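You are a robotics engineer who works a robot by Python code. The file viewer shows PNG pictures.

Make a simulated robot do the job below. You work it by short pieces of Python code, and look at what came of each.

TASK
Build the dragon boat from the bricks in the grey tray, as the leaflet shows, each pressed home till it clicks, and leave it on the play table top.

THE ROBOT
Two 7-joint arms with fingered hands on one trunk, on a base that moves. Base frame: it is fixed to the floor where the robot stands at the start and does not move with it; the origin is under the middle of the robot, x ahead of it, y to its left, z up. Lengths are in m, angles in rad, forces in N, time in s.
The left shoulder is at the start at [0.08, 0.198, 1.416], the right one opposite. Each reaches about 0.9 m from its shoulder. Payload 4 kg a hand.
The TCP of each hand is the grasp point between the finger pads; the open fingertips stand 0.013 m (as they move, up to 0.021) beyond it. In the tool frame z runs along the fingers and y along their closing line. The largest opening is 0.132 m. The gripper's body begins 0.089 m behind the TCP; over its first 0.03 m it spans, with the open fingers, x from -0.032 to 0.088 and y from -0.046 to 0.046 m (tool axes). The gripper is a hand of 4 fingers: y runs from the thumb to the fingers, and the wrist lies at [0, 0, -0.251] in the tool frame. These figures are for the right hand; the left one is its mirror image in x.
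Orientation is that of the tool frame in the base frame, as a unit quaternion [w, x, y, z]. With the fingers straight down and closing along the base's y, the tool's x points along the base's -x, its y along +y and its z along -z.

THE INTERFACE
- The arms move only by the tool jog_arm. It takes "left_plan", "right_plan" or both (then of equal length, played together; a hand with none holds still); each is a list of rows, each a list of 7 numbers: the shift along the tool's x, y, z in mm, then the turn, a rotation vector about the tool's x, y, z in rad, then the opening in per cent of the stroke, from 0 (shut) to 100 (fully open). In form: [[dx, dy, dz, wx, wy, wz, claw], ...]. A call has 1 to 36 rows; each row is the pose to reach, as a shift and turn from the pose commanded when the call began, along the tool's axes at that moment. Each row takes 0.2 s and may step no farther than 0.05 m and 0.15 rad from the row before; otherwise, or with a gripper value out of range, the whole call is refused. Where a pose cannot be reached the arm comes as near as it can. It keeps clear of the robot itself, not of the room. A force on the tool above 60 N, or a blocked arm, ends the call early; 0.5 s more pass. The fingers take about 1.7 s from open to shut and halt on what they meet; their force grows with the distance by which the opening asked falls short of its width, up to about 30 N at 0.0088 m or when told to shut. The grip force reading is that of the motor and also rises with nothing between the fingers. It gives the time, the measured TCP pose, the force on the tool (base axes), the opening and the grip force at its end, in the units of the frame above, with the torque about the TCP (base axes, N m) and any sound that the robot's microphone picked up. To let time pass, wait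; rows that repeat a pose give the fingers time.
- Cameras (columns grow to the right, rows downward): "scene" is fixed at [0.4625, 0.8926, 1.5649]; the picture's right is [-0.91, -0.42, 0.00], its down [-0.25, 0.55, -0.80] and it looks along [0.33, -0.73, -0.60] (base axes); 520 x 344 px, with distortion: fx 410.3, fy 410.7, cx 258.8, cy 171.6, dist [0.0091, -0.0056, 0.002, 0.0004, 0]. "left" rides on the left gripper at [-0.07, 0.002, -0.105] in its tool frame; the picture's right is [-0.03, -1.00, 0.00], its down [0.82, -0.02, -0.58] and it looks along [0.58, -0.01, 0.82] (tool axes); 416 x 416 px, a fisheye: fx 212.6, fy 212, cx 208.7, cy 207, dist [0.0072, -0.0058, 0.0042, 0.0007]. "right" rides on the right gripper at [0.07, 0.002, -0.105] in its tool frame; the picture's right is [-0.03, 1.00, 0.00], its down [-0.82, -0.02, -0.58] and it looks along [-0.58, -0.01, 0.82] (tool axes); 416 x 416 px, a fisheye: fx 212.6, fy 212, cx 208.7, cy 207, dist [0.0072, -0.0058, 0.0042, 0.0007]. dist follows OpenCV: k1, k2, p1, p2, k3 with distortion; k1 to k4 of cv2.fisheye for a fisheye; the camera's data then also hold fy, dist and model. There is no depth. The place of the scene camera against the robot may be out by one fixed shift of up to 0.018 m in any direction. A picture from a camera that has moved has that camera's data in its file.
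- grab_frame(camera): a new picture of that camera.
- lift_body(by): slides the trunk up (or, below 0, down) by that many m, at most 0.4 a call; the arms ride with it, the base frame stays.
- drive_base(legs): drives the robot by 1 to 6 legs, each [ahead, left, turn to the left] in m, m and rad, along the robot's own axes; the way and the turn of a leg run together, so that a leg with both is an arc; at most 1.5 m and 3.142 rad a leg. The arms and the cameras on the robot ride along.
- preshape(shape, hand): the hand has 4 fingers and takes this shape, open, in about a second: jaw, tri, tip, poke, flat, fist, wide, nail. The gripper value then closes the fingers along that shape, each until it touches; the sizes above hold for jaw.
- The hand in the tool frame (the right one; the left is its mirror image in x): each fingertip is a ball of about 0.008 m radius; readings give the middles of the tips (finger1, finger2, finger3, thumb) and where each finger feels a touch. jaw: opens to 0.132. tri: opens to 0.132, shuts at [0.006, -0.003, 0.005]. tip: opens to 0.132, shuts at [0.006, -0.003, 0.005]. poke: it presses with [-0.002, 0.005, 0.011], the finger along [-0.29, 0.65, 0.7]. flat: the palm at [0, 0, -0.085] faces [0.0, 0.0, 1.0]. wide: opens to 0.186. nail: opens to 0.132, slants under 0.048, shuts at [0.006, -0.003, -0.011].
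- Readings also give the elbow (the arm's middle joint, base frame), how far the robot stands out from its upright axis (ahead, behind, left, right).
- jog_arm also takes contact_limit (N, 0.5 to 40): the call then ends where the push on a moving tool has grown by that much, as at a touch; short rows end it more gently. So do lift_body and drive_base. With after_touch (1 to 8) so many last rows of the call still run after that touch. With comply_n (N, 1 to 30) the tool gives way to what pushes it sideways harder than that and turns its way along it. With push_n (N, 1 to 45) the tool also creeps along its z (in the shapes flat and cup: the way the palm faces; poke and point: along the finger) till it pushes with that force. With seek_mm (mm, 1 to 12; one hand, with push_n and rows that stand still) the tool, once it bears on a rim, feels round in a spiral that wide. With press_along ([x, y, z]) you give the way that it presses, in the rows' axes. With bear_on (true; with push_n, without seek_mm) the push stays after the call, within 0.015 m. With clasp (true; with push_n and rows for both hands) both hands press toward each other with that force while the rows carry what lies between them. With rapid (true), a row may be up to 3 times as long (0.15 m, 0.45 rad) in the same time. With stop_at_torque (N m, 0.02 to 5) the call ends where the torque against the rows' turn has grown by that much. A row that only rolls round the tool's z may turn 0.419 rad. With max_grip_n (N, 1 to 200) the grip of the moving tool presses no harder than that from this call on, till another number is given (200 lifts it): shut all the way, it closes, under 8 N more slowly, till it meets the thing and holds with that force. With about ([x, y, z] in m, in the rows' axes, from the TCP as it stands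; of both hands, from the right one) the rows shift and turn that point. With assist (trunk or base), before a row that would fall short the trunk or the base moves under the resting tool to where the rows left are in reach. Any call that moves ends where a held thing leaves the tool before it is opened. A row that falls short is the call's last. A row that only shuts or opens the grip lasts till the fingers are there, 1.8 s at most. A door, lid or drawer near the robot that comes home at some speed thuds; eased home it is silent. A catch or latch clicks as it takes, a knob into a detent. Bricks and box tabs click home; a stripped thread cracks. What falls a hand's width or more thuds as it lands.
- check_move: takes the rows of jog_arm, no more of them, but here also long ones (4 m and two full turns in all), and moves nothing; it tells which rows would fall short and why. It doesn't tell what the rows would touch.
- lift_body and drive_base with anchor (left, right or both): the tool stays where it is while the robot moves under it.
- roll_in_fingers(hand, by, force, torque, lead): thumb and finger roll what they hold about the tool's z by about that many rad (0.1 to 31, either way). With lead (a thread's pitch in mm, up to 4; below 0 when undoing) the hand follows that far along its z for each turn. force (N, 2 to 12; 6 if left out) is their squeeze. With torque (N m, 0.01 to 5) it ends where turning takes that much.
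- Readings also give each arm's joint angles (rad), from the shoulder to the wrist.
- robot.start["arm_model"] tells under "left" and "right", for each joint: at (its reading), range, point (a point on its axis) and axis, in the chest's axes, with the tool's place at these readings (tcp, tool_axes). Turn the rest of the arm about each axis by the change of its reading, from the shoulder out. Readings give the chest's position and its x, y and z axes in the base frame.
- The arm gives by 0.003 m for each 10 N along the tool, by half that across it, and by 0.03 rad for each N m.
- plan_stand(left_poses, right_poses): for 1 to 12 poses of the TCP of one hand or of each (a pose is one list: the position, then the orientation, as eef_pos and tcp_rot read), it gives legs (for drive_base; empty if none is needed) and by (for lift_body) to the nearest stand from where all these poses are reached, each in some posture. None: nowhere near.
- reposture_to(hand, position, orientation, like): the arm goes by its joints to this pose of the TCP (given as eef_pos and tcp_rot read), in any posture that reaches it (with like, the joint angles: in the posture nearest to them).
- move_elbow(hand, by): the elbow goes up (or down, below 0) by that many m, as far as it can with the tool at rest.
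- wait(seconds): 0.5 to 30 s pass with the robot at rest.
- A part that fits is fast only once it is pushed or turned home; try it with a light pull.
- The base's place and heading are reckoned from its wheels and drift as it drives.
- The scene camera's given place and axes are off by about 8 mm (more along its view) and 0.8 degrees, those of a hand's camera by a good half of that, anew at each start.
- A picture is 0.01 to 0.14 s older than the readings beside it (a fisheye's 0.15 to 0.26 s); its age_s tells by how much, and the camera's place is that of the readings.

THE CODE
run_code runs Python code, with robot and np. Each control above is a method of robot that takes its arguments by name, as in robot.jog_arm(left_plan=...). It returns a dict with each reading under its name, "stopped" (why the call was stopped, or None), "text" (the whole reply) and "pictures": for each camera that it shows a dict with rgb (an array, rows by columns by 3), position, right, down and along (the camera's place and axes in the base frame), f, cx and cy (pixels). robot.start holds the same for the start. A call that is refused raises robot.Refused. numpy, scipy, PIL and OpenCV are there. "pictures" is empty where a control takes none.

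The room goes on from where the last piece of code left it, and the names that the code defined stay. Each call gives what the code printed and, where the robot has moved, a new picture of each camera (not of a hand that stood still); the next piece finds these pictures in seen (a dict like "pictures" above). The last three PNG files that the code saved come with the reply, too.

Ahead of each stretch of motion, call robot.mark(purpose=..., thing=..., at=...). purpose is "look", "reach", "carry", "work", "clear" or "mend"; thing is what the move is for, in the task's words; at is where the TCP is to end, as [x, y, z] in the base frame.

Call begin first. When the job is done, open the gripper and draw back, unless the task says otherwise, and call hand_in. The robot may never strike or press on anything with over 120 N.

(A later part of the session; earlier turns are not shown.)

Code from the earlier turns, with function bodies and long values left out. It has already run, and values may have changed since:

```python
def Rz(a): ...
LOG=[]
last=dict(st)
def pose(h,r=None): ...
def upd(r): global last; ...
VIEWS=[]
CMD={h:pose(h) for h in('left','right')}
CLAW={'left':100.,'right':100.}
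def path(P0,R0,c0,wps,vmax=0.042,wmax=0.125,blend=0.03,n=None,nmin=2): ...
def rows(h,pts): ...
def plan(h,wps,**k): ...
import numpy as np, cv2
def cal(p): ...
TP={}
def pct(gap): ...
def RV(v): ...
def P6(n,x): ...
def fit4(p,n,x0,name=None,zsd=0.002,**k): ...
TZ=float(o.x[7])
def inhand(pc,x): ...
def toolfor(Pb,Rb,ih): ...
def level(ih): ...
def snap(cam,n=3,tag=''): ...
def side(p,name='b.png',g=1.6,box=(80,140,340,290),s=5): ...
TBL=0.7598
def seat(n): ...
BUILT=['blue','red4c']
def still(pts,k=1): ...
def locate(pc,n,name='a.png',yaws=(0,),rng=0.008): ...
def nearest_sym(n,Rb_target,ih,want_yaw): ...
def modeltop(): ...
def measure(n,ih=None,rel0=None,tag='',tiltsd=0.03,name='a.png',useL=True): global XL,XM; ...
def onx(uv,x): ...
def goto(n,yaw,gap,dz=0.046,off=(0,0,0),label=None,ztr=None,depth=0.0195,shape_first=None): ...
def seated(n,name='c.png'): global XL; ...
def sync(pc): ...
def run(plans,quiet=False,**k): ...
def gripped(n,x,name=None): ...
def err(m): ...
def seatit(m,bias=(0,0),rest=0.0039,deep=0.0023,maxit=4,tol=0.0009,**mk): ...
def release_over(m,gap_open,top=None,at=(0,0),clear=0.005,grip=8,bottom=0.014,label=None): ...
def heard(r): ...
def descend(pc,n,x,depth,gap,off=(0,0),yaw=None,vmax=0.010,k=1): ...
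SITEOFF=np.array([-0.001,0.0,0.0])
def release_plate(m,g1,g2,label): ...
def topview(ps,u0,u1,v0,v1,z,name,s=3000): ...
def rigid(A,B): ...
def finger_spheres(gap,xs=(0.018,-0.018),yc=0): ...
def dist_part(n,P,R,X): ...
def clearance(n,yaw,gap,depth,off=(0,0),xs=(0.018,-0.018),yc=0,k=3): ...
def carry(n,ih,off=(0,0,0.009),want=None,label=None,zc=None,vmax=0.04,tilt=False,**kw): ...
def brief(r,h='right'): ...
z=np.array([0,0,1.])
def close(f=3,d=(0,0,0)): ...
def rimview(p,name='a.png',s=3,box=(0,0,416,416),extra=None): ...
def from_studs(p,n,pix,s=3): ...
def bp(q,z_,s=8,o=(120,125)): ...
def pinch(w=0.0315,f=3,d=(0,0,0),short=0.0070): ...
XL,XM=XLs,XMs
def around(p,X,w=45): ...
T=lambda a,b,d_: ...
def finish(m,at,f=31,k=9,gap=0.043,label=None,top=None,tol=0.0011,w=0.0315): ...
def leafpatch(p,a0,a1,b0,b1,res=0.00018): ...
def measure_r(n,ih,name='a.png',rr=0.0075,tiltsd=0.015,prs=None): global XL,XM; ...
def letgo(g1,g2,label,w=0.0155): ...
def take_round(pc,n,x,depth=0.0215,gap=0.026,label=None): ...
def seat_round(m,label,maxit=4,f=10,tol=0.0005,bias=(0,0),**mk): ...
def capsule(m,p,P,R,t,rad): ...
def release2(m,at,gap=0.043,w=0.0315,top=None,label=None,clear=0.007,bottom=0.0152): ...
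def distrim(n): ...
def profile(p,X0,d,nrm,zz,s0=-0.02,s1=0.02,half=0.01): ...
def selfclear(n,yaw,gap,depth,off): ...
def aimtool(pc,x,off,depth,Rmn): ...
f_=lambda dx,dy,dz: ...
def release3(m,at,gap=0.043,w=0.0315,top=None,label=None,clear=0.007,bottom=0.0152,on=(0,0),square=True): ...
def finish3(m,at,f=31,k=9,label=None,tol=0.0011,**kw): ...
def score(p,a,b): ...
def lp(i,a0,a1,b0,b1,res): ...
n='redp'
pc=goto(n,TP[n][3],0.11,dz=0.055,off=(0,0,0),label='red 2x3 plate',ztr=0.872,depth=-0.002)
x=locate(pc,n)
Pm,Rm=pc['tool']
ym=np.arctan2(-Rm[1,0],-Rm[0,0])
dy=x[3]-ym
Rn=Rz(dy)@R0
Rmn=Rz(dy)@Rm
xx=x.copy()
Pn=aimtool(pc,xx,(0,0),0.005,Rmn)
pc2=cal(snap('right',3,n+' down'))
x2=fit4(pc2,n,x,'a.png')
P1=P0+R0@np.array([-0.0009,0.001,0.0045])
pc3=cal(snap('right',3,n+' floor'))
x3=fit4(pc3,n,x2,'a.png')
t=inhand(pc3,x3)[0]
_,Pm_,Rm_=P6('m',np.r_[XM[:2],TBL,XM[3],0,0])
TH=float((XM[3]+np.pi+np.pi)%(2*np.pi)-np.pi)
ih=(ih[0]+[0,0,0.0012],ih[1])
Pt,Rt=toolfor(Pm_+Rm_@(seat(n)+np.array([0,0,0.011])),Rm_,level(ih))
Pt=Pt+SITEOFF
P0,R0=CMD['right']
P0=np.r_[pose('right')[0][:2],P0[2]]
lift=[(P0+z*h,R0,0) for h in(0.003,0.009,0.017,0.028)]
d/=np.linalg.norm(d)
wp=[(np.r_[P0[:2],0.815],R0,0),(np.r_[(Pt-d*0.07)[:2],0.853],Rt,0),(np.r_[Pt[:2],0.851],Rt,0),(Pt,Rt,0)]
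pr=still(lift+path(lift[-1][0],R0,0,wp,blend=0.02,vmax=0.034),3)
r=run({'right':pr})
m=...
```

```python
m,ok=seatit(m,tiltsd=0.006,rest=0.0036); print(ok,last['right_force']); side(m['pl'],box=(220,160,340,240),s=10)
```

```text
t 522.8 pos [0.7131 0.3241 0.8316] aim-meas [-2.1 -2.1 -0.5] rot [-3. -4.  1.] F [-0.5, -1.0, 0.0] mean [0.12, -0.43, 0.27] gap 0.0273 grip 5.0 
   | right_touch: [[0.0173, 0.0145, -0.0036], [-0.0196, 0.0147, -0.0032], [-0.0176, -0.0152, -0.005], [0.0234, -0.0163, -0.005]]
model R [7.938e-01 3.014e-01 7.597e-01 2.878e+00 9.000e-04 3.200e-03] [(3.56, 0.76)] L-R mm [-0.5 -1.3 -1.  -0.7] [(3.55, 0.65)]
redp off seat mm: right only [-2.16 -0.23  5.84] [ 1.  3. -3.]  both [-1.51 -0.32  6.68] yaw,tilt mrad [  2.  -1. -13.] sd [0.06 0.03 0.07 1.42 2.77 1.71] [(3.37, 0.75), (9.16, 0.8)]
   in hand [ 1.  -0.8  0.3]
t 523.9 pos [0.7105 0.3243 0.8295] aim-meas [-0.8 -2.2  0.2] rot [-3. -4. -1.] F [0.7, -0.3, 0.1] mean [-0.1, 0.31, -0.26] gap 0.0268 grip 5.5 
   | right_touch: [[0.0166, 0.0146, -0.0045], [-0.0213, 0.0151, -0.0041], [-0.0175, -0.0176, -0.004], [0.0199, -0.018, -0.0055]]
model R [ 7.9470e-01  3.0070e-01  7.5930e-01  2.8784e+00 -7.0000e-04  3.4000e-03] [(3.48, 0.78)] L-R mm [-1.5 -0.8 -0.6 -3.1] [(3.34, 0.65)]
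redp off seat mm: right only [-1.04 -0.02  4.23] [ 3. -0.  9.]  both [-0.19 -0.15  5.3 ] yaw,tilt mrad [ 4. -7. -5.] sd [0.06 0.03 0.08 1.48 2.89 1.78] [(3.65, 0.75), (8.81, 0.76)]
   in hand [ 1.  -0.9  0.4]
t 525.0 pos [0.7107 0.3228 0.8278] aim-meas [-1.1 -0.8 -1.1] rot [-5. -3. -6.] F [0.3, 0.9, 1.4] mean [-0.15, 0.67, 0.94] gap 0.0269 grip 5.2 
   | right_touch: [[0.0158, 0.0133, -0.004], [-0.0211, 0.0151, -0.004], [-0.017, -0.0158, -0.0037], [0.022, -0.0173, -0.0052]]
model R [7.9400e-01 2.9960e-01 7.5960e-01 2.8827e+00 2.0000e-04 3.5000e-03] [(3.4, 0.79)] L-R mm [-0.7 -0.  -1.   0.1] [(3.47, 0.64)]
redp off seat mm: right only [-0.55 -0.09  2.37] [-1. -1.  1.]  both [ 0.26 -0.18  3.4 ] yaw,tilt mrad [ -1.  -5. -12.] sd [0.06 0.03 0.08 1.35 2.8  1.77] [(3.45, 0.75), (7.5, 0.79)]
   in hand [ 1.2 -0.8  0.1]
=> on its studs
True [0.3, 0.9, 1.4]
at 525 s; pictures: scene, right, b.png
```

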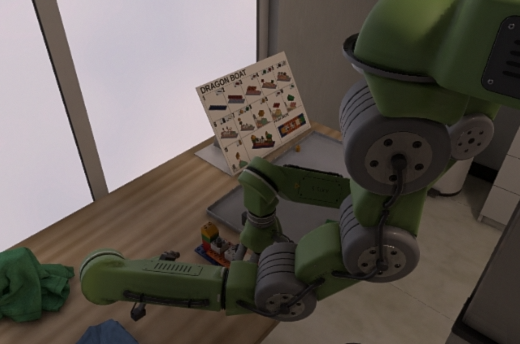

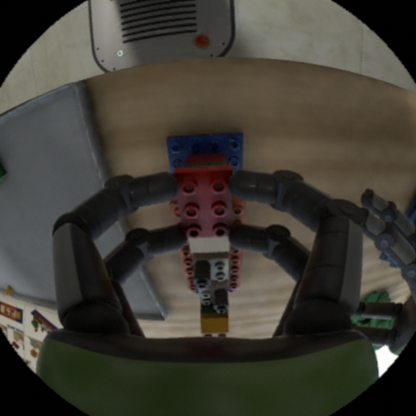

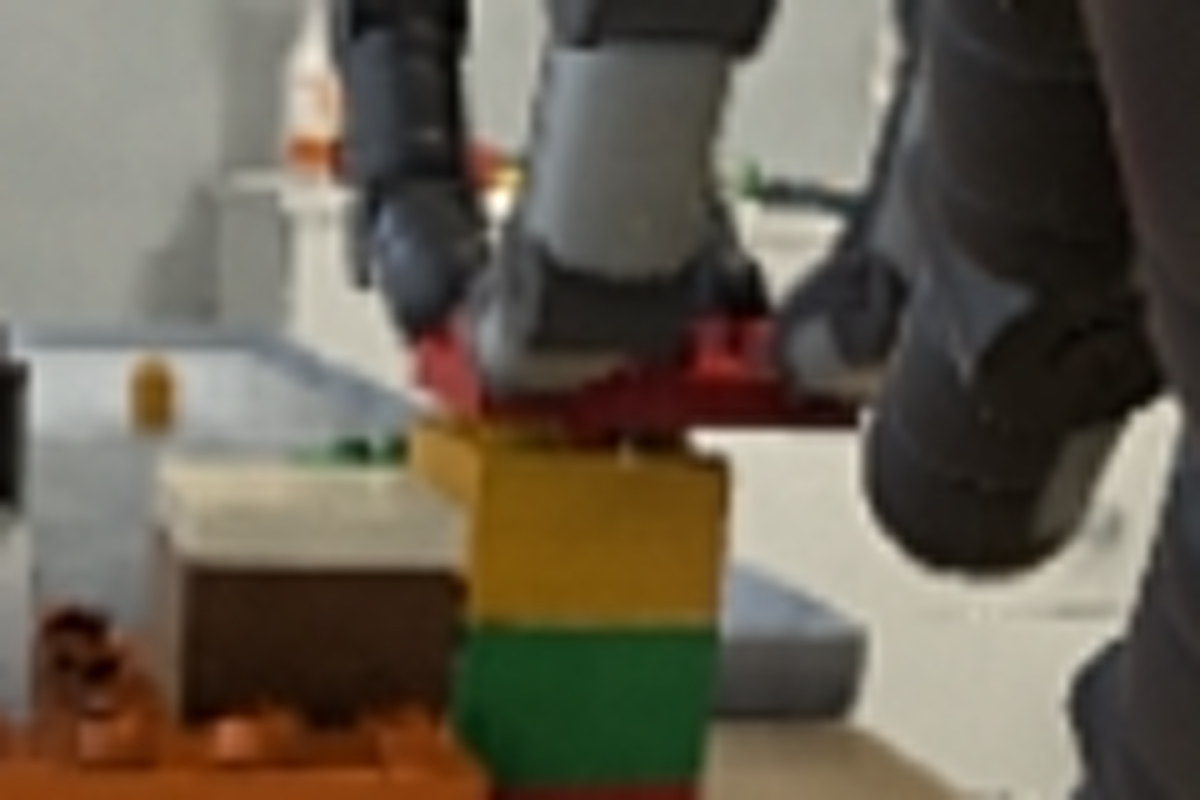

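```python
P0,R0=CMD['right']; R1=R0@RV([0,0.018,0])
robot.mark(purpose='work',thing='red 2x3 plate',at=list(map(float,pose('right')[0]-[0,0,0.004])))
r=run({'right':[(P0,R1,0)]*4},push_n=14,max_grip_n=9); print(r['right_fingertips'],r['right_moment'])
m3=measure(n,m['ih'],tiltsd=0.03); side(m3['pl'],box=(220,160,340,240),s=10)
```

```text
t 526.0 pos [0.7113 0.3233 0.8239] aim-meas [-1.7 -1.3  2.8] rot [-5.  3. -1.] F [-1.5, -0.5, 10.2] mean [-2.02, -1.16, 8.75] gap 0.0273 grip 8.4 
   | right_touch: [[0.0155, 0.0142, -0.0047], [-0.02, 0.0156, -0.0047], [-0.0182, -0.0169, -0.0053], [0.0204, -0.0174, -0.0052]]
[[0.0181, 0.0193, -0.0122], [-0.0188, 0.021, -0.0125], [-0.0182, -0.0212, -0.0118], [0.0184, -0.0233, -0.0117]] [-0.03, 0.0, 0.01]
model R [ 7.9490e-01  3.0010e-01  7.5810e-01  2.8848e+00 -7.0000e-04  4.7000e-03] [(3.78, 0.78)] L-R mm [-0.9 -1.   0.6 -0.5] [(3.36, 0.64)]
redp off seat mm: right only [-0.05 -0.07  0.96] [-7. -5.  4.]  both [ 0.25 -0.11  1.34] yaw,tilt mrad [-7. -5. -3.] sd [0.05 0.04 0.07 1.57 3.29 1.82] [(3.68, 0.71), (4.71, 0.83)]
   in hand [ 0.9 -1.2 -0.3]
at 526 s; pictures: scene, right, a.png, b.png
```

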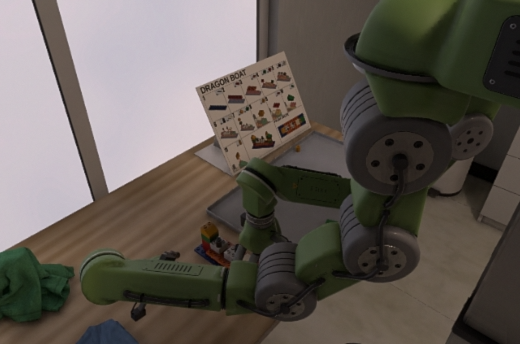

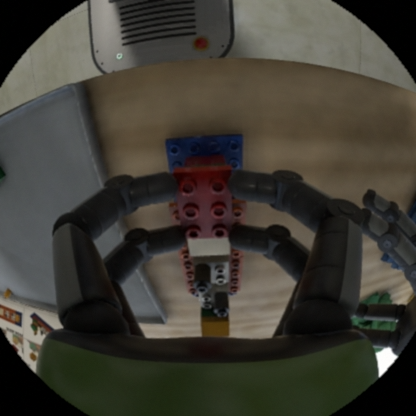

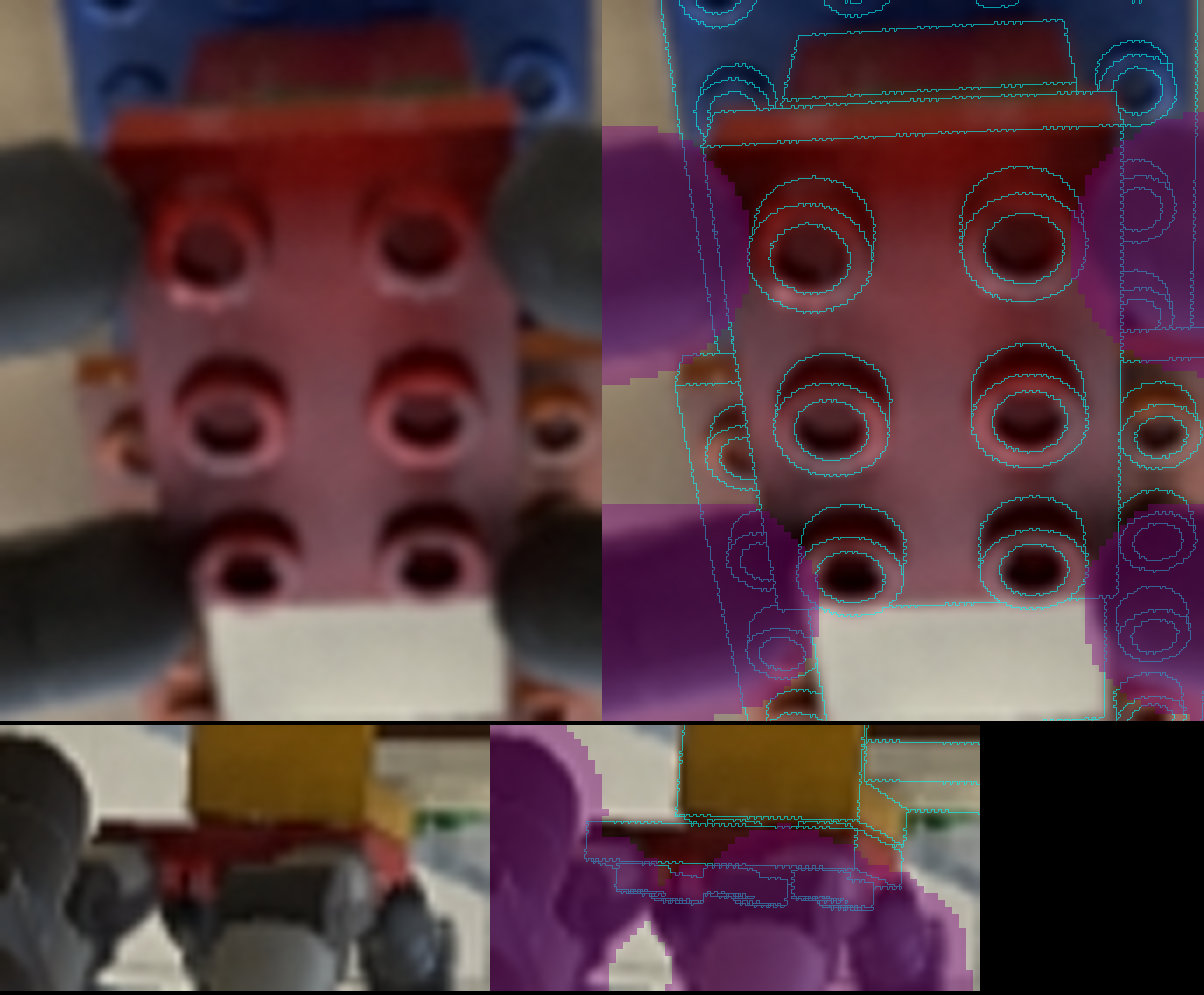

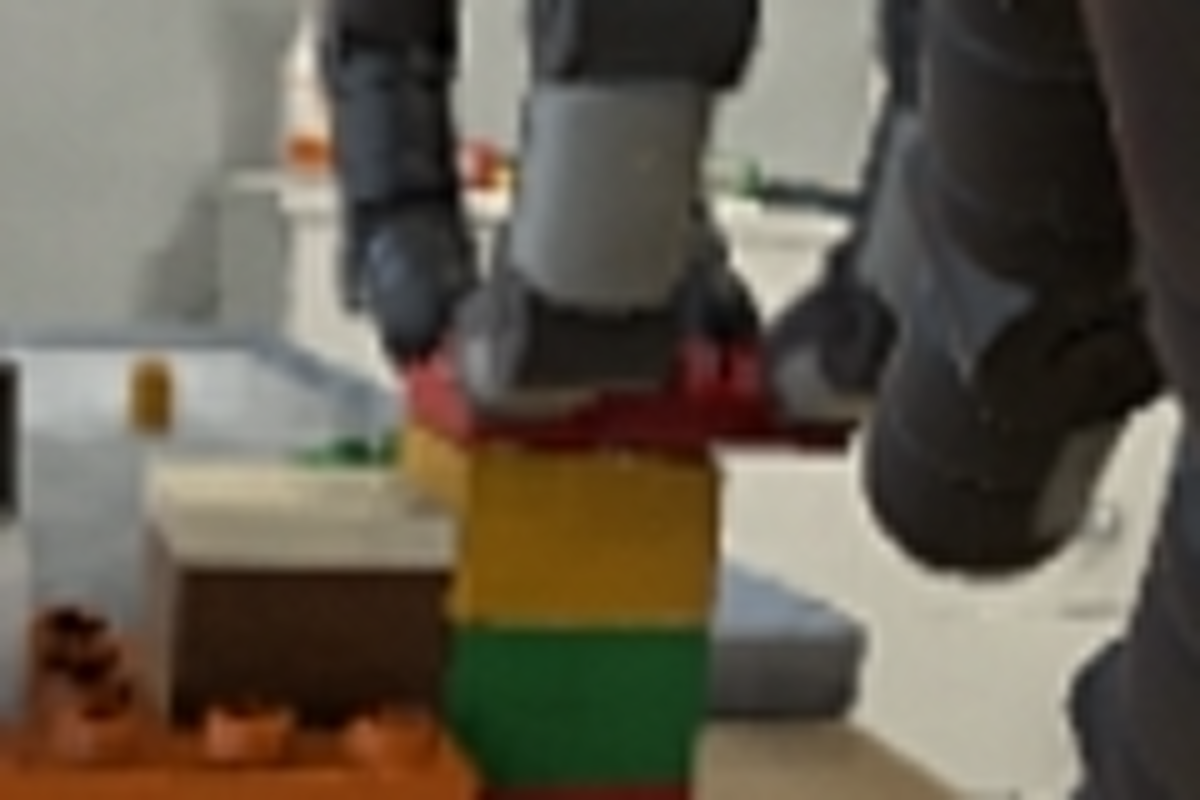

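```python
P0,R1=CMD['right']; R2=R1@RV([0,0.008,0])
r=run({'right':[(P0,R2,0)]*7},push_n=31,max_grip_n=12); print(r['right_fingertips'],r['right_moment'])
m3=measure(n,m3['ih'],tiltsd=0.03); side(m3['pl'],box=(220,160,340,240),s=10)
```

```text
t 527.6 pos [0.7122 0.3245 0.8213] aim-meas [-2.6 -2.5 -2.4] rot [-3. 12. -1.] F [-3.9, -3.7, 31.2] mean [-3.85, -3.63, 29.55] gap 0.0297 grip 12.0 
   | right_touch: [[0.0169, 0.0133, -0.0057], [-0.0202, 0.0152, -0.007], [-0.0184, -0.017, -0.0072], [0.0196, -0.0175, -0.0076]]
   | heard: click
[[0.0185, 0.0188, -0.0127], [-0.0178, 0.0203, -0.013], [-0.0176, -0.0214, -0.0136], [0.0188, -0.0227, -0.0129]] [-0.14, -0.04, 0.04]
model R [ 7.952e-01  2.998e-01  7.599e-01  2.883e+00 -2.000e-04  4.900e-03] [(3.61, 0.77)] L-R mm [-1.4 -0.8 -1.1 -1.9] [(3.43, 0.67)]
redp off seat mm: right only [-1.01 -0.14 -1.94] [-6.  1. 14.]  both [ 0.5  -0.3  -0.05] yaw,tilt mrad [ -6.  -3. -10.] sd [0.05 0.03 0.07 1.48 3.07 1.76] [(3.46, 0.74), (5.53, 0.8)]
   in hand [ 1.5 -1.5 -2.4]
at 528 s; pictures: scene, a.png, b.png
```

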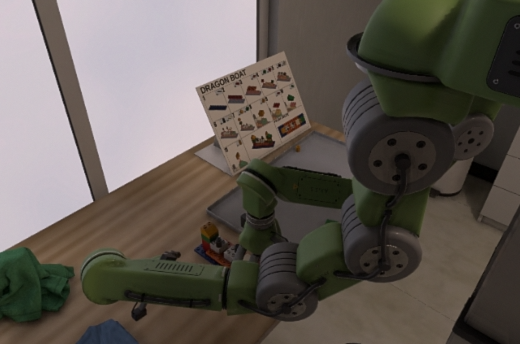

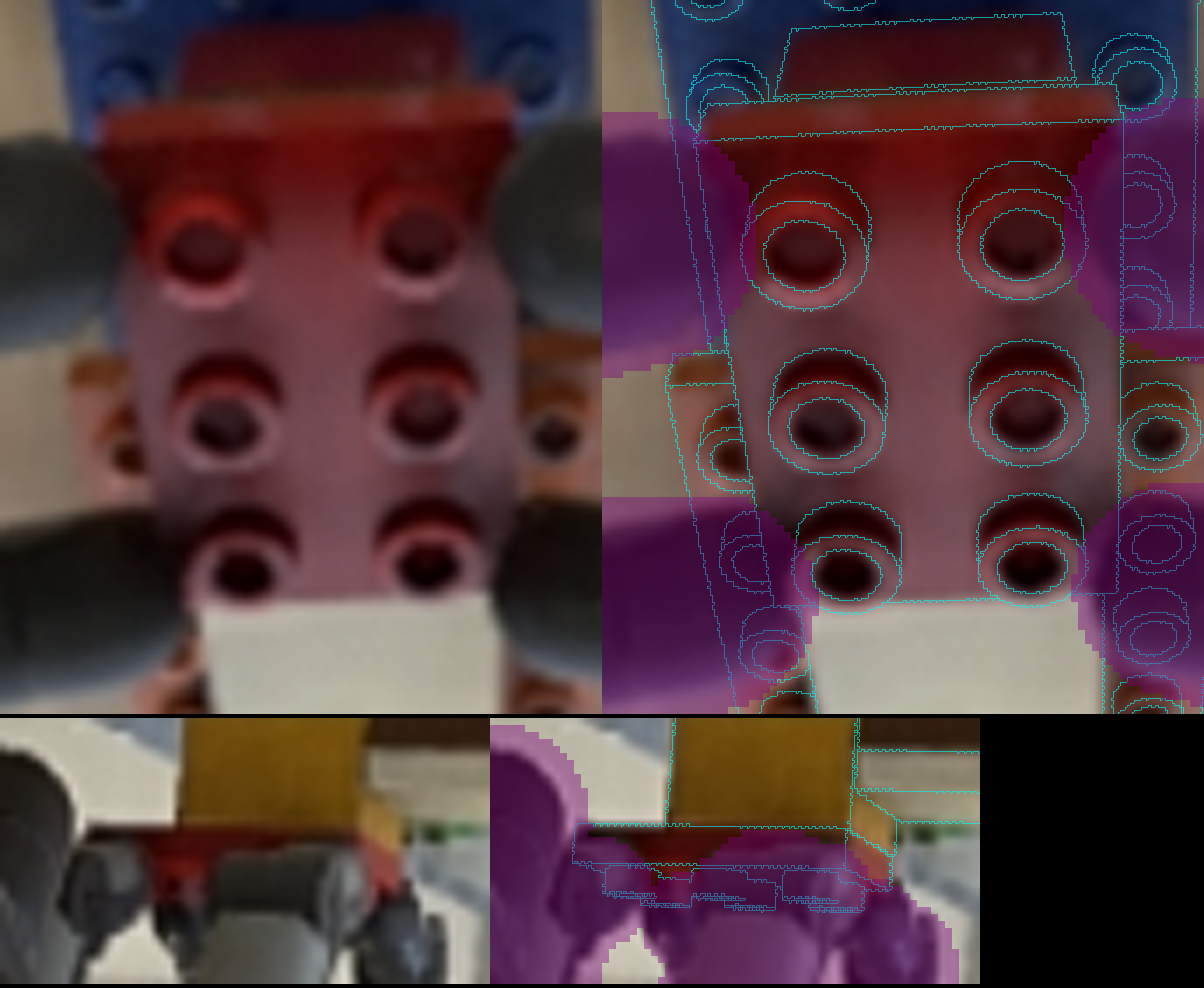

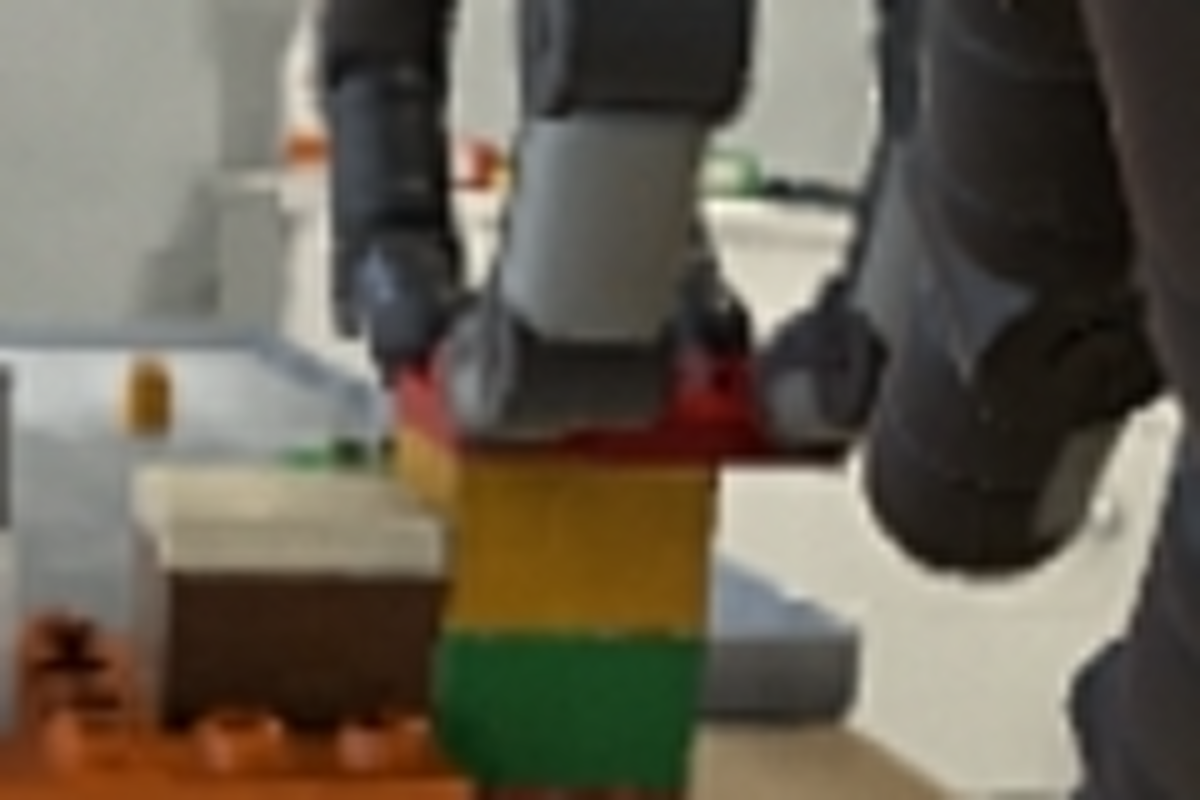

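```python
BUILT.append('redp')
P0,R2=CMD['right']; R0=R2@RV([0,-0.026,0]); Rh_=R2@RV([0,-0.013,0])
robot.mark(purpose='clear',thing='red 2x3 plate',at=list(map(float,pose('right')[0]+z*0.04)))
r=run({'right':[(P0+z*0.006,Rh_,0),(P0+z*0.0105,R0,0),(P0+z*0.0115,R0,pct(0.036)),(P0+z*0.0125,R0,pct(0.043)),(P0+z*0.0125,R0,pct(0.043))]})
print(r['right_fingertips'])
n='gslope'; yaw=TP[n][3]+np.pi; print(TP[n],yaw)
for off in((0.0,0),(0.026,0),(-0.01,0)): print(off,clearance(n,yaw,0.042,0.016,off))
```

```text
t 529.1 pos [0.7118 0.321  0.8214] aim-meas [-2.2  1.  -2.9] rot [-1. -6. -2.] F [0.0, -0.6, 0.0] mean None gap 0.0398 grip 0.1 
[[0.0188, 0.0292, -0.0126], [-0.0182, 0.029, -0.0122], [-0.0175, -0.0292, -0.0121], [0.0179, -0.0289, -0.0125]]
[ 0.61576137  0.06635903  0.76282143 -1.46471759] 1.6768750630191185
(0.0, 0) [('rim0', 4.2), ('yr2', 119.1), ('rim1', 132.5)]
(0.026, 0) [('rim0', -0.1), ('rim1', 108.3), ('yr2', 144.9)]
(-0.01, 0) [('rim0', 6.5), ('yr2', 109.2), ('rim1', 141.8)]
at 529 s; pictures: scene, right
```

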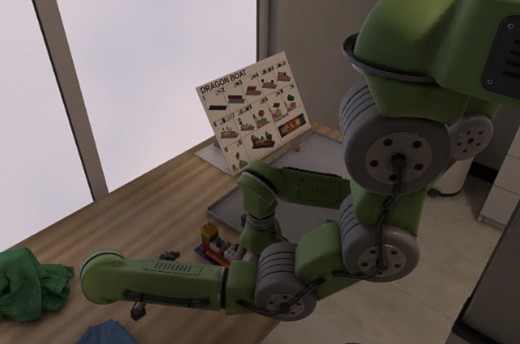

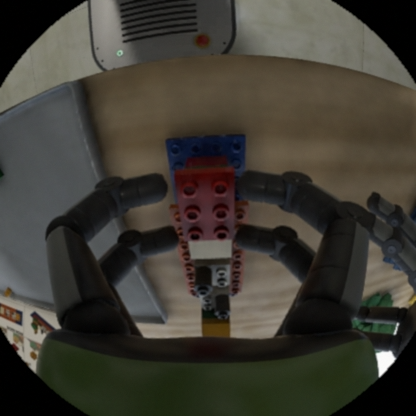

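```python
for r_ in LOG:
    if 'clock' in r_ and 'right_force' in r_ and (r_['right_force'][2]>12 or 'click' in r_.get('text','')):
        print(r_['clock'],np.round(r_['right_eef_pos'],3),'F',r_['right_force'],r_.get('right_mean force'),'gap',r_['right_finger_gap'],'grip',r_['right_finger_force'],r_.get('heard'))
print([(i,p['tag']) for i,p in enumerate(VIEWS) if 'pressed' in p['tag']])
```

```text
17.4 [ 0.685 -0.198  0.778] F [0.1, 2.4, 21.9] None gap 0.0768 grip 0.0 None
19.9 [ 0.685 -0.198  0.784] F [1.9, 1.7, 12.3] [0.36, 0.51, 12.82] gap 0.0375 grip 2.5 None
28.3 [ 0.59  -0.19   0.794] F [0.8, -1.7, 15.5] None gap 0.0431 grip 4.5 None
29.2 [ 0.59  -0.19   0.792] F [1.2, -5.6, 17.0] [1.39, -4.12, 19.72] gap 0.0281 grip 6.6 None
34.0 [ 0.596 -0.227  0.782] F [-2.0, 0.9, 16.2] [-0.4, -0.13, 5.12] gap 0.0198 grip 6.4 None
41.6 [ 0.67  -0.193  0.792] F [-0.4, 3.0, 19.4] [0.17, 0.83, 10.24] gap 0.0203 grip 6.9 None
43.6 [ 0.671 -0.194  0.786] F [1.9, 0.5, 14.2] [-0.38, 1.65, 17.79] gap 0.021 grip 7.2 click, pop
52.9 [ 0.66  -0.193  0.806] F [-0.1, 1.6, 26.5] [0.94, -0.06, 16.01] gap 0.0 grip 8.5 click
87.6 [0.86  0.294 0.805] F [-3.0, 1.1, 25.0] [-1.66, 1.57, 17.64] gap 0.0 grip 8.1 None
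88.8 [0.859 0.294 0.803] F [-5.6, -3.1, 33.1] [-4.98, -0.7, 29.86] gap 0.0 grip 8.1 click
111.6 [0.736 0.326 0.804] F [-1.4, -6.0, 32.3] [-1.86, -3.2, 20.44] gap 0.0 grip 8.4 click
144.4 [0.829 0.3   0.808] F [-5.7, -3.9, 31.7] [-3.64, -2.79, 21.83] gap 0.0 grip 7.7 click
145.6 [0.829 0.3   0.807] F [-7.1, -8.2, 43.2] [-7.64, -6.46, 40.31] gap 0.0 grip 8.2 None
166.6 [0.703 0.181 0.784] F [-2.5, 0.9, 19.2] [-1.98, 0.42, 19.39] gap 0.0483 grip 7.2 None
184.6 [0.768 0.321 0.808] F [-5.9, -0.8, 36.0] [-2.67, 0.54, 23.36] gap 0.0001 grip 8.4 click
229.6 [0.704 0.338 0.82 ] F [-2.6, 3.9, 21.7] [-0.91, 3.23, 11.61] gap 0.0003 grip 7.9 click
248.5 [0.892 0.281 0.824] F [-2.4, -2.6, 21.7] [0.15, -0.55, 10.31] gap 0.0002 grip 7.6 None
249.6 [0.892 0.28  0.822] F [-4.8, -3.6, 27.8] [-4.2, -2.88, 26.43] gap 0.0002 grip 8.4 click
270.9 [0.86  0.287 0.83 ] F [-6.0, -5.0, 25.8] [-3.27, -2.98, 17.86] gap 0.0 grip 7.8 click
292.0 [0.78  0.307 0.827] F [-6.4, -5.0, 26.9] [-2.92, -3.54, 16.05] gap 0.0002 grip 8.3 None
293.2 [0.78  0.309 0.826] F [-7.0, -3.2, 33.2] [-6.8, -3.98, 30.23] gap 0.0002 grip 7.8 click
354.8 [0.73  0.325 0.826] F [-2.8, -2.0, 31.7] [-1.58, -0.89, 17.04] gap 0.0 grip 8.0 click
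369.6 [0.794 0.281 0.828] F [-1.0, 0.6, 9.4] [0.23, 0.22, 5.92] gap 0.0093 grip 8.8 click
388.9 [0.846 0.286 0.831] F [-3.2, 0.8, 9.8] [-1.27, -0.1, 5.58] gap 0.0075 grip 8.9 click
451.3 [0.731 0.322 0.811] F [-4.3, -2.6, 29.0] [-3.61, -1.82, 19.87] gap 0.0004 grip 8.0 click
473.3 [0.89  0.285 0.839] F [-4.6, 2.5, 32.1] [-2.77, 1.49, 18.1] gap 0.0 grip 8.3 click
492.2 [0.899 0.28  0.859] F [-5.4, 2.4, 31.6] [-2.4, 1.38, 19.42] gap 0.0 grip 8.1 click
507.7 [0.702 0.333 0.838] F [-2.6, 1.8, 30.9] [-0.96, 2.24, 17.12] gap 0.0001 grip 8.1 click
527.6 [0.712 0.324 0.821] F [-3.9, -3.7, 31.2] [-3.85, -3.63, 29.55] gap 0.0297 grip 12.0 click
[(20, 'red4c pressed'), (21, 'red4c pressed'), (22, 'red4c pressed25'), (122, 'or2 pressed'), (139, 'green1 pressed'), (152, 'red2 pressed'), (153, 'red2 pressed'), (166, 'white1 pressed'), (181, 'white2 pressed'), (214, 'brown pressed'), (277, 'tile pressed'), (293, 'green2 pressed'), (308, 'yslope pressed'), (321, 'yel2 pressed')]
at 529 s; pictures: none, as the robot has not moved
```

```python
CMD['right']=(pose('right')[0],CMD['right'][1])
pc=goto(n,yaw,0.11,dz=0.060,off=(-0.0135,0,0),label='green slope',ztr=0.872,depth=0.0175)
seated('redp')
x=locate(pc,n); print(inhand(pc,x)[0]*1000)
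rimview(pc,'b.png',s=4,box=(90,70,330,310))
```

```text
t 533.7 pos [0.6167 0.0541 0.8216] aim-meas [ 0.5 -1.2  1.2] rot [ 3. -5. -1.] F [0.1, -0.2, 0.1] mean [0.16, -0.17, 0.06] gap 0.1073 grip 0.0 
redp side check: along 0.32 mm, up 0.02 mm, pitch 2 mrad [(4.96, 0.58)] [(3.64, 0.64)] model moved [ 0.2  0.6 -0.8  0.7]
gslope [ 0.6175  0.066   0.7613 -1.4663] [0.02 0.05 0.11 1.27] [(1.32, 0.79)]
[-10.81767579  -2.57138572  60.47910505]
at 534 s; pictures: scene, right, c.png, a.png, b.png
```

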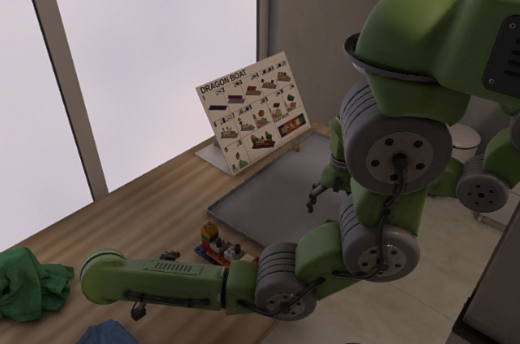

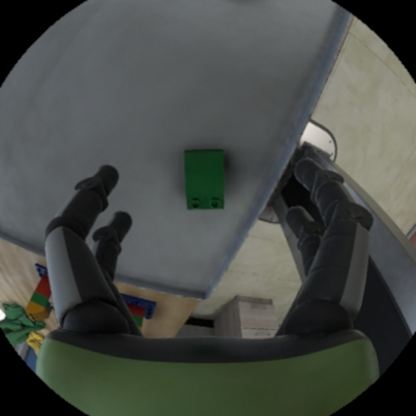

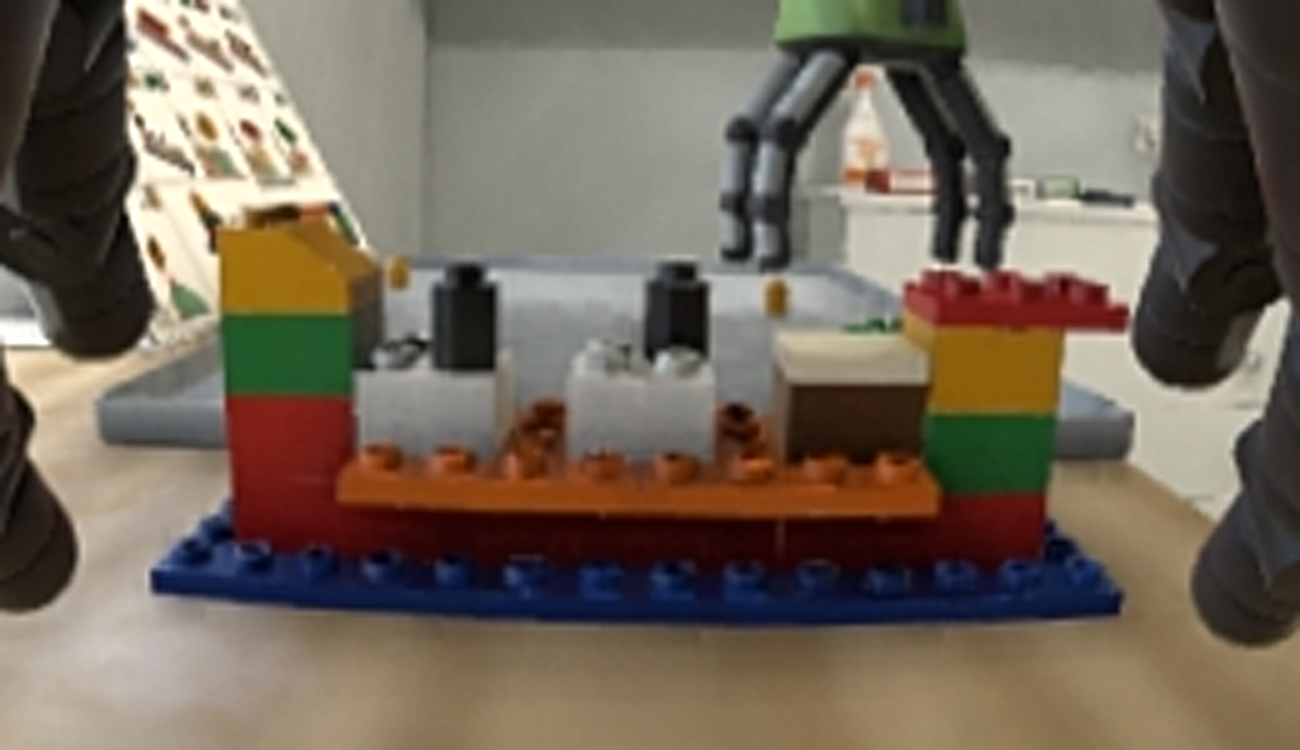

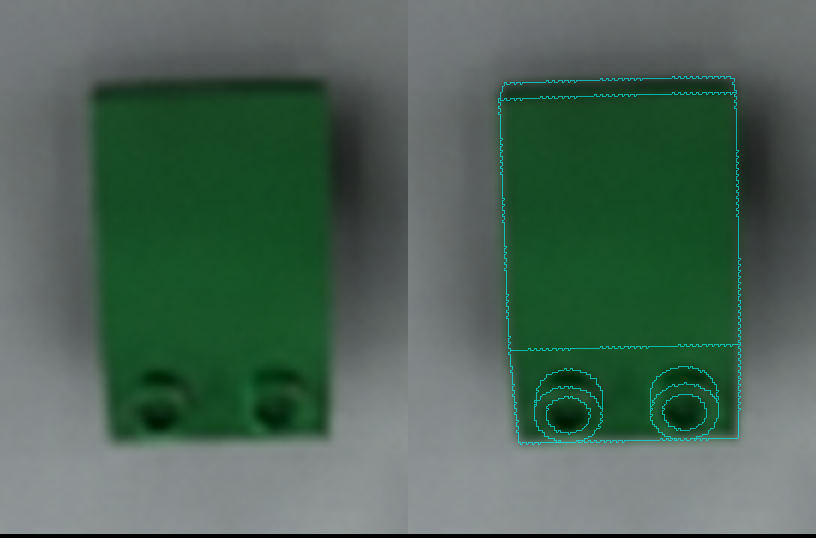

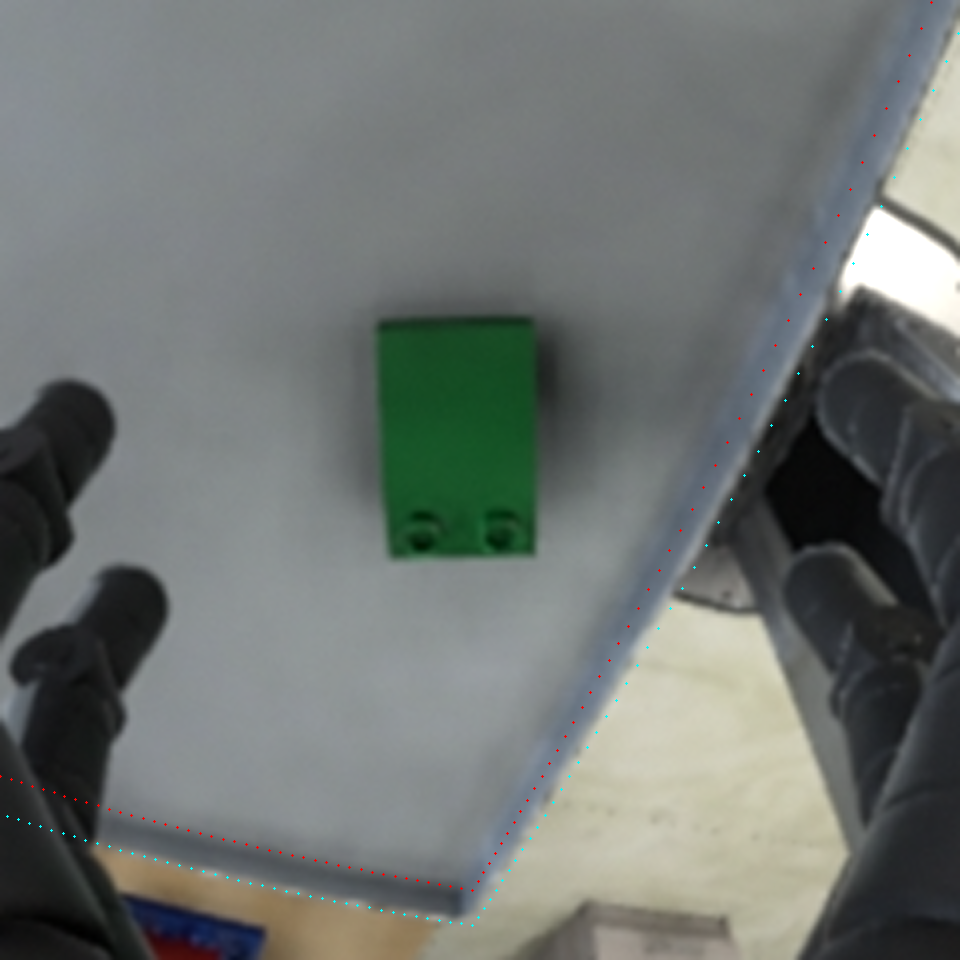

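```python
TP[n]=np.r_[x[:2],TZ,x[3]]
print(clearance(n,x[3]+np.pi,0.041,0.018,(-0.0135,0)),clearance(n,x[3]+np.pi,0.055,0.035,(-0.0135,0)))
upd(robot.preshape(shape='tip',hand='right')); CLAW['right']=100.0
Pm,Rm=pc['tool']; P0,R0=CMD['right']; ym=np.arctan2(-Rm[1,0],-Rm[0,0]); dy=(x[3]+np.pi-ym+np.pi)%(2*np.pi)-np.pi
Rn=Rz(dy)@R0; Rmn=Rz(dy)@Rm
Pn=aimtool(pc,np.r_[x[:2],TZ],(-0.0135,0),0.0188,Rmn)
pr=plan('right',[(Pn+z*0.025,Rn,pct(0.041)),(Pn,Rn,pct(0.041))],vmax=0.008,blend=0.002)
print([(round((p[0][2]-TZ)*1000),round(p[2]*1.32)) for p in pr])
r=run({'right':still(pr,2)}); print(r['right_fingertips'])
pc2=cal(snap('right',3,n+' down')); x2=fit4(pc2,n,x,'a.png'); print(inhand(pc2,x2)[0]*1000)
```

```text
[('rim0', 10.3), ('yr2', 105.1), ('rim1', 145.5)] [('rim0', 19.4), ('yr2', 106.7), ('rim1', 145.9)]
[(59, 126), (56, 110), (53, 93), (50, 75), (47, 58), (44, 42), (37, 41), (29, 41), (22, 41), (20, 41)]
t 537.7 pos [0.6173 0.0527 0.7822] aim-meas [ 2.3 -1.6  0.2] rot [ 3. -6. -0.] F [-0.1, -0.1, -1.1] mean [0.09, 0.1, -0.03] gap 0.0427 grip 0.0 
[[0.0176, 0.0281, 0.0054], [-0.0179, 0.0289, 0.0045], [-0.0181, -0.0286, 0.006], [0.0184, -0.0295, 0.0049]]
gslope [ 0.6166  0.0672  0.762  -1.462 ] [0.02 0.05 0.08 1.09] [(1.03, 0.71)]
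[-13.57229053  -0.20225285  19.97661484]
at 538 s; pictures: scene, right, a.png
```

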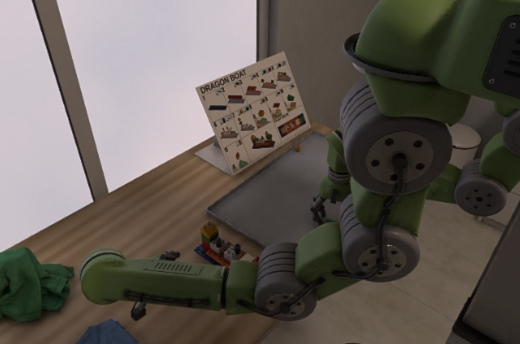

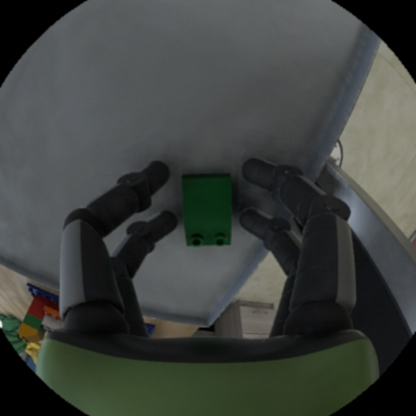

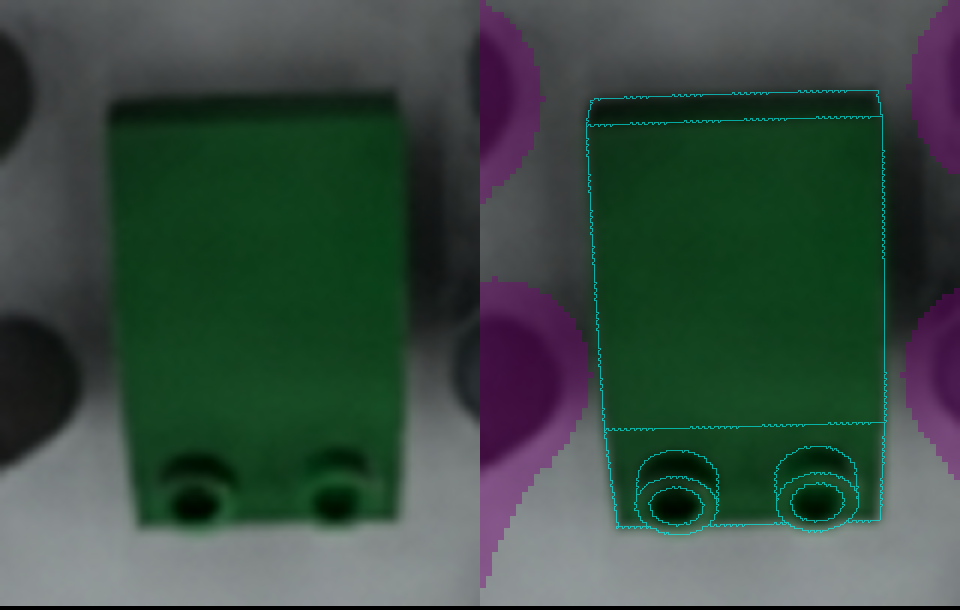

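```python
r=pinch(d=(0,0,0.0013)); ih=gripped(n,x2,'a.png')
```

```text
t 538.6 pos [0.618  0.0522 0.7806] aim-meas [ 1.6 -1.1  0.5] rot [ 3. -6. -0.] F [-0.5, 0.0, -0.1] mean None gap 0.0292 grip 2.5 
   | right_touch: [-, [-0.0178, 0.0159, 0.0051], [-0.0174, -0.0164, 0.0055], -]
   tips [[0.0174, 0.0205, 0.0051], [-0.0184, 0.0233, 0.0051], [-0.0178, -0.0231, 0.0056], [0.0184, -0.0217, 0.0056]]
gslope [ 0.6169  0.0662  0.7629 -1.4665 -0.0101 -0.0054] [0.05 0.08 0.08 1.61 3.01 3.18] [(0.81, 0.72)]
   in hand [-12.5   0.3  17.6]
at 539 s; pictures: scene, right, a.png
```

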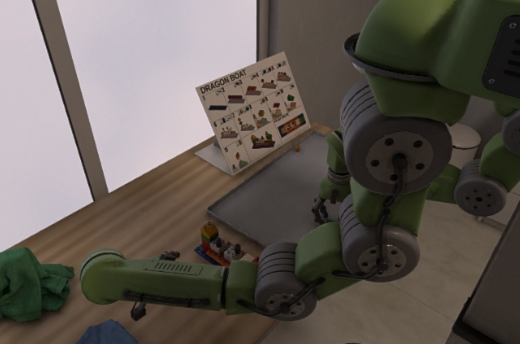

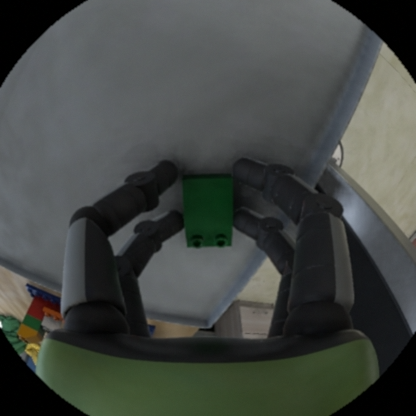

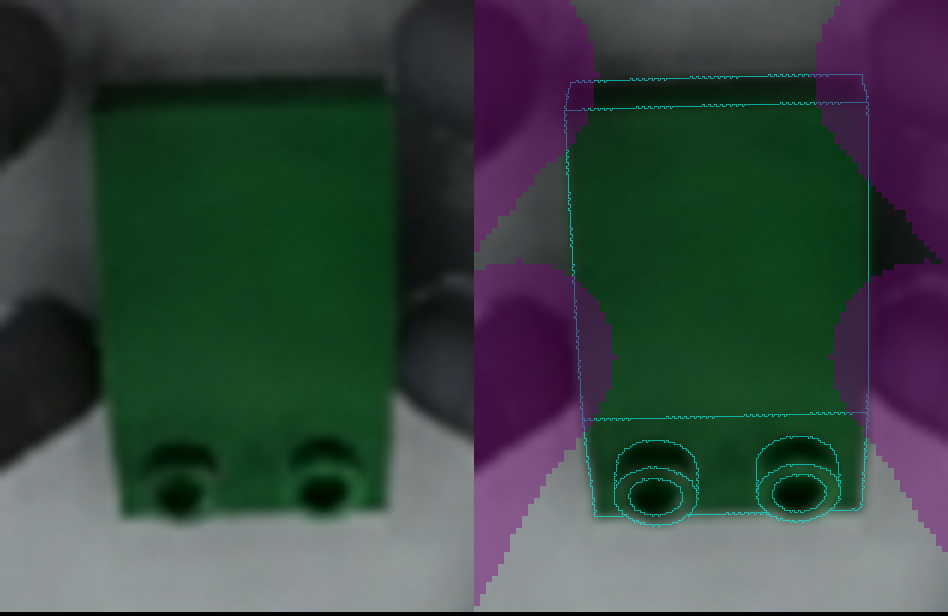

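```python
r,ih=carry(n,ih,off=(0,0,0.011),label='green slope')
if not r['stopped']:
    m=measure(n,ih); side(m['pl'],box=(220,150,340,230),s=10)
```

```text
t 543.8 pos [0.697  0.3278 0.8571] aim-meas [-0.  -2.6  1.7] rot [-3. -6.  3.] F [-0.2, 0.0, -1.2] mean [0.13, -0.07, -0.04] gap 0.0271 grip 3.1 
   | right_touch: [-, [-0.0183, 0.0162, 0.0048], [-0.018, -0.0158, 0.0052], -]
model R [7.9520e-01 3.0150e-01 7.5980e-01 2.8844e+00 4.1000e-03 2.8000e-03] [(3.68, 0.79)] L-R mm [ 0.2 -2.5 -1.   1. ] [(3.64, 0.66)]
gslope off seat mm: right only [ 1.66 -0.42  9.57] [-6. 14. 16.]  both [ 2.53 -0.54 10.36] yaw,tilt mrad [ 3.  3. -1.] sd [0.05 0.04 0.04 1.88 2.32 2.25] [(1.02, 0.82), (6.52, 0.88)]
   in hand [-11.6   0.3  16.3]
at 544 s; pictures: scene, right, a.png, b.png
```

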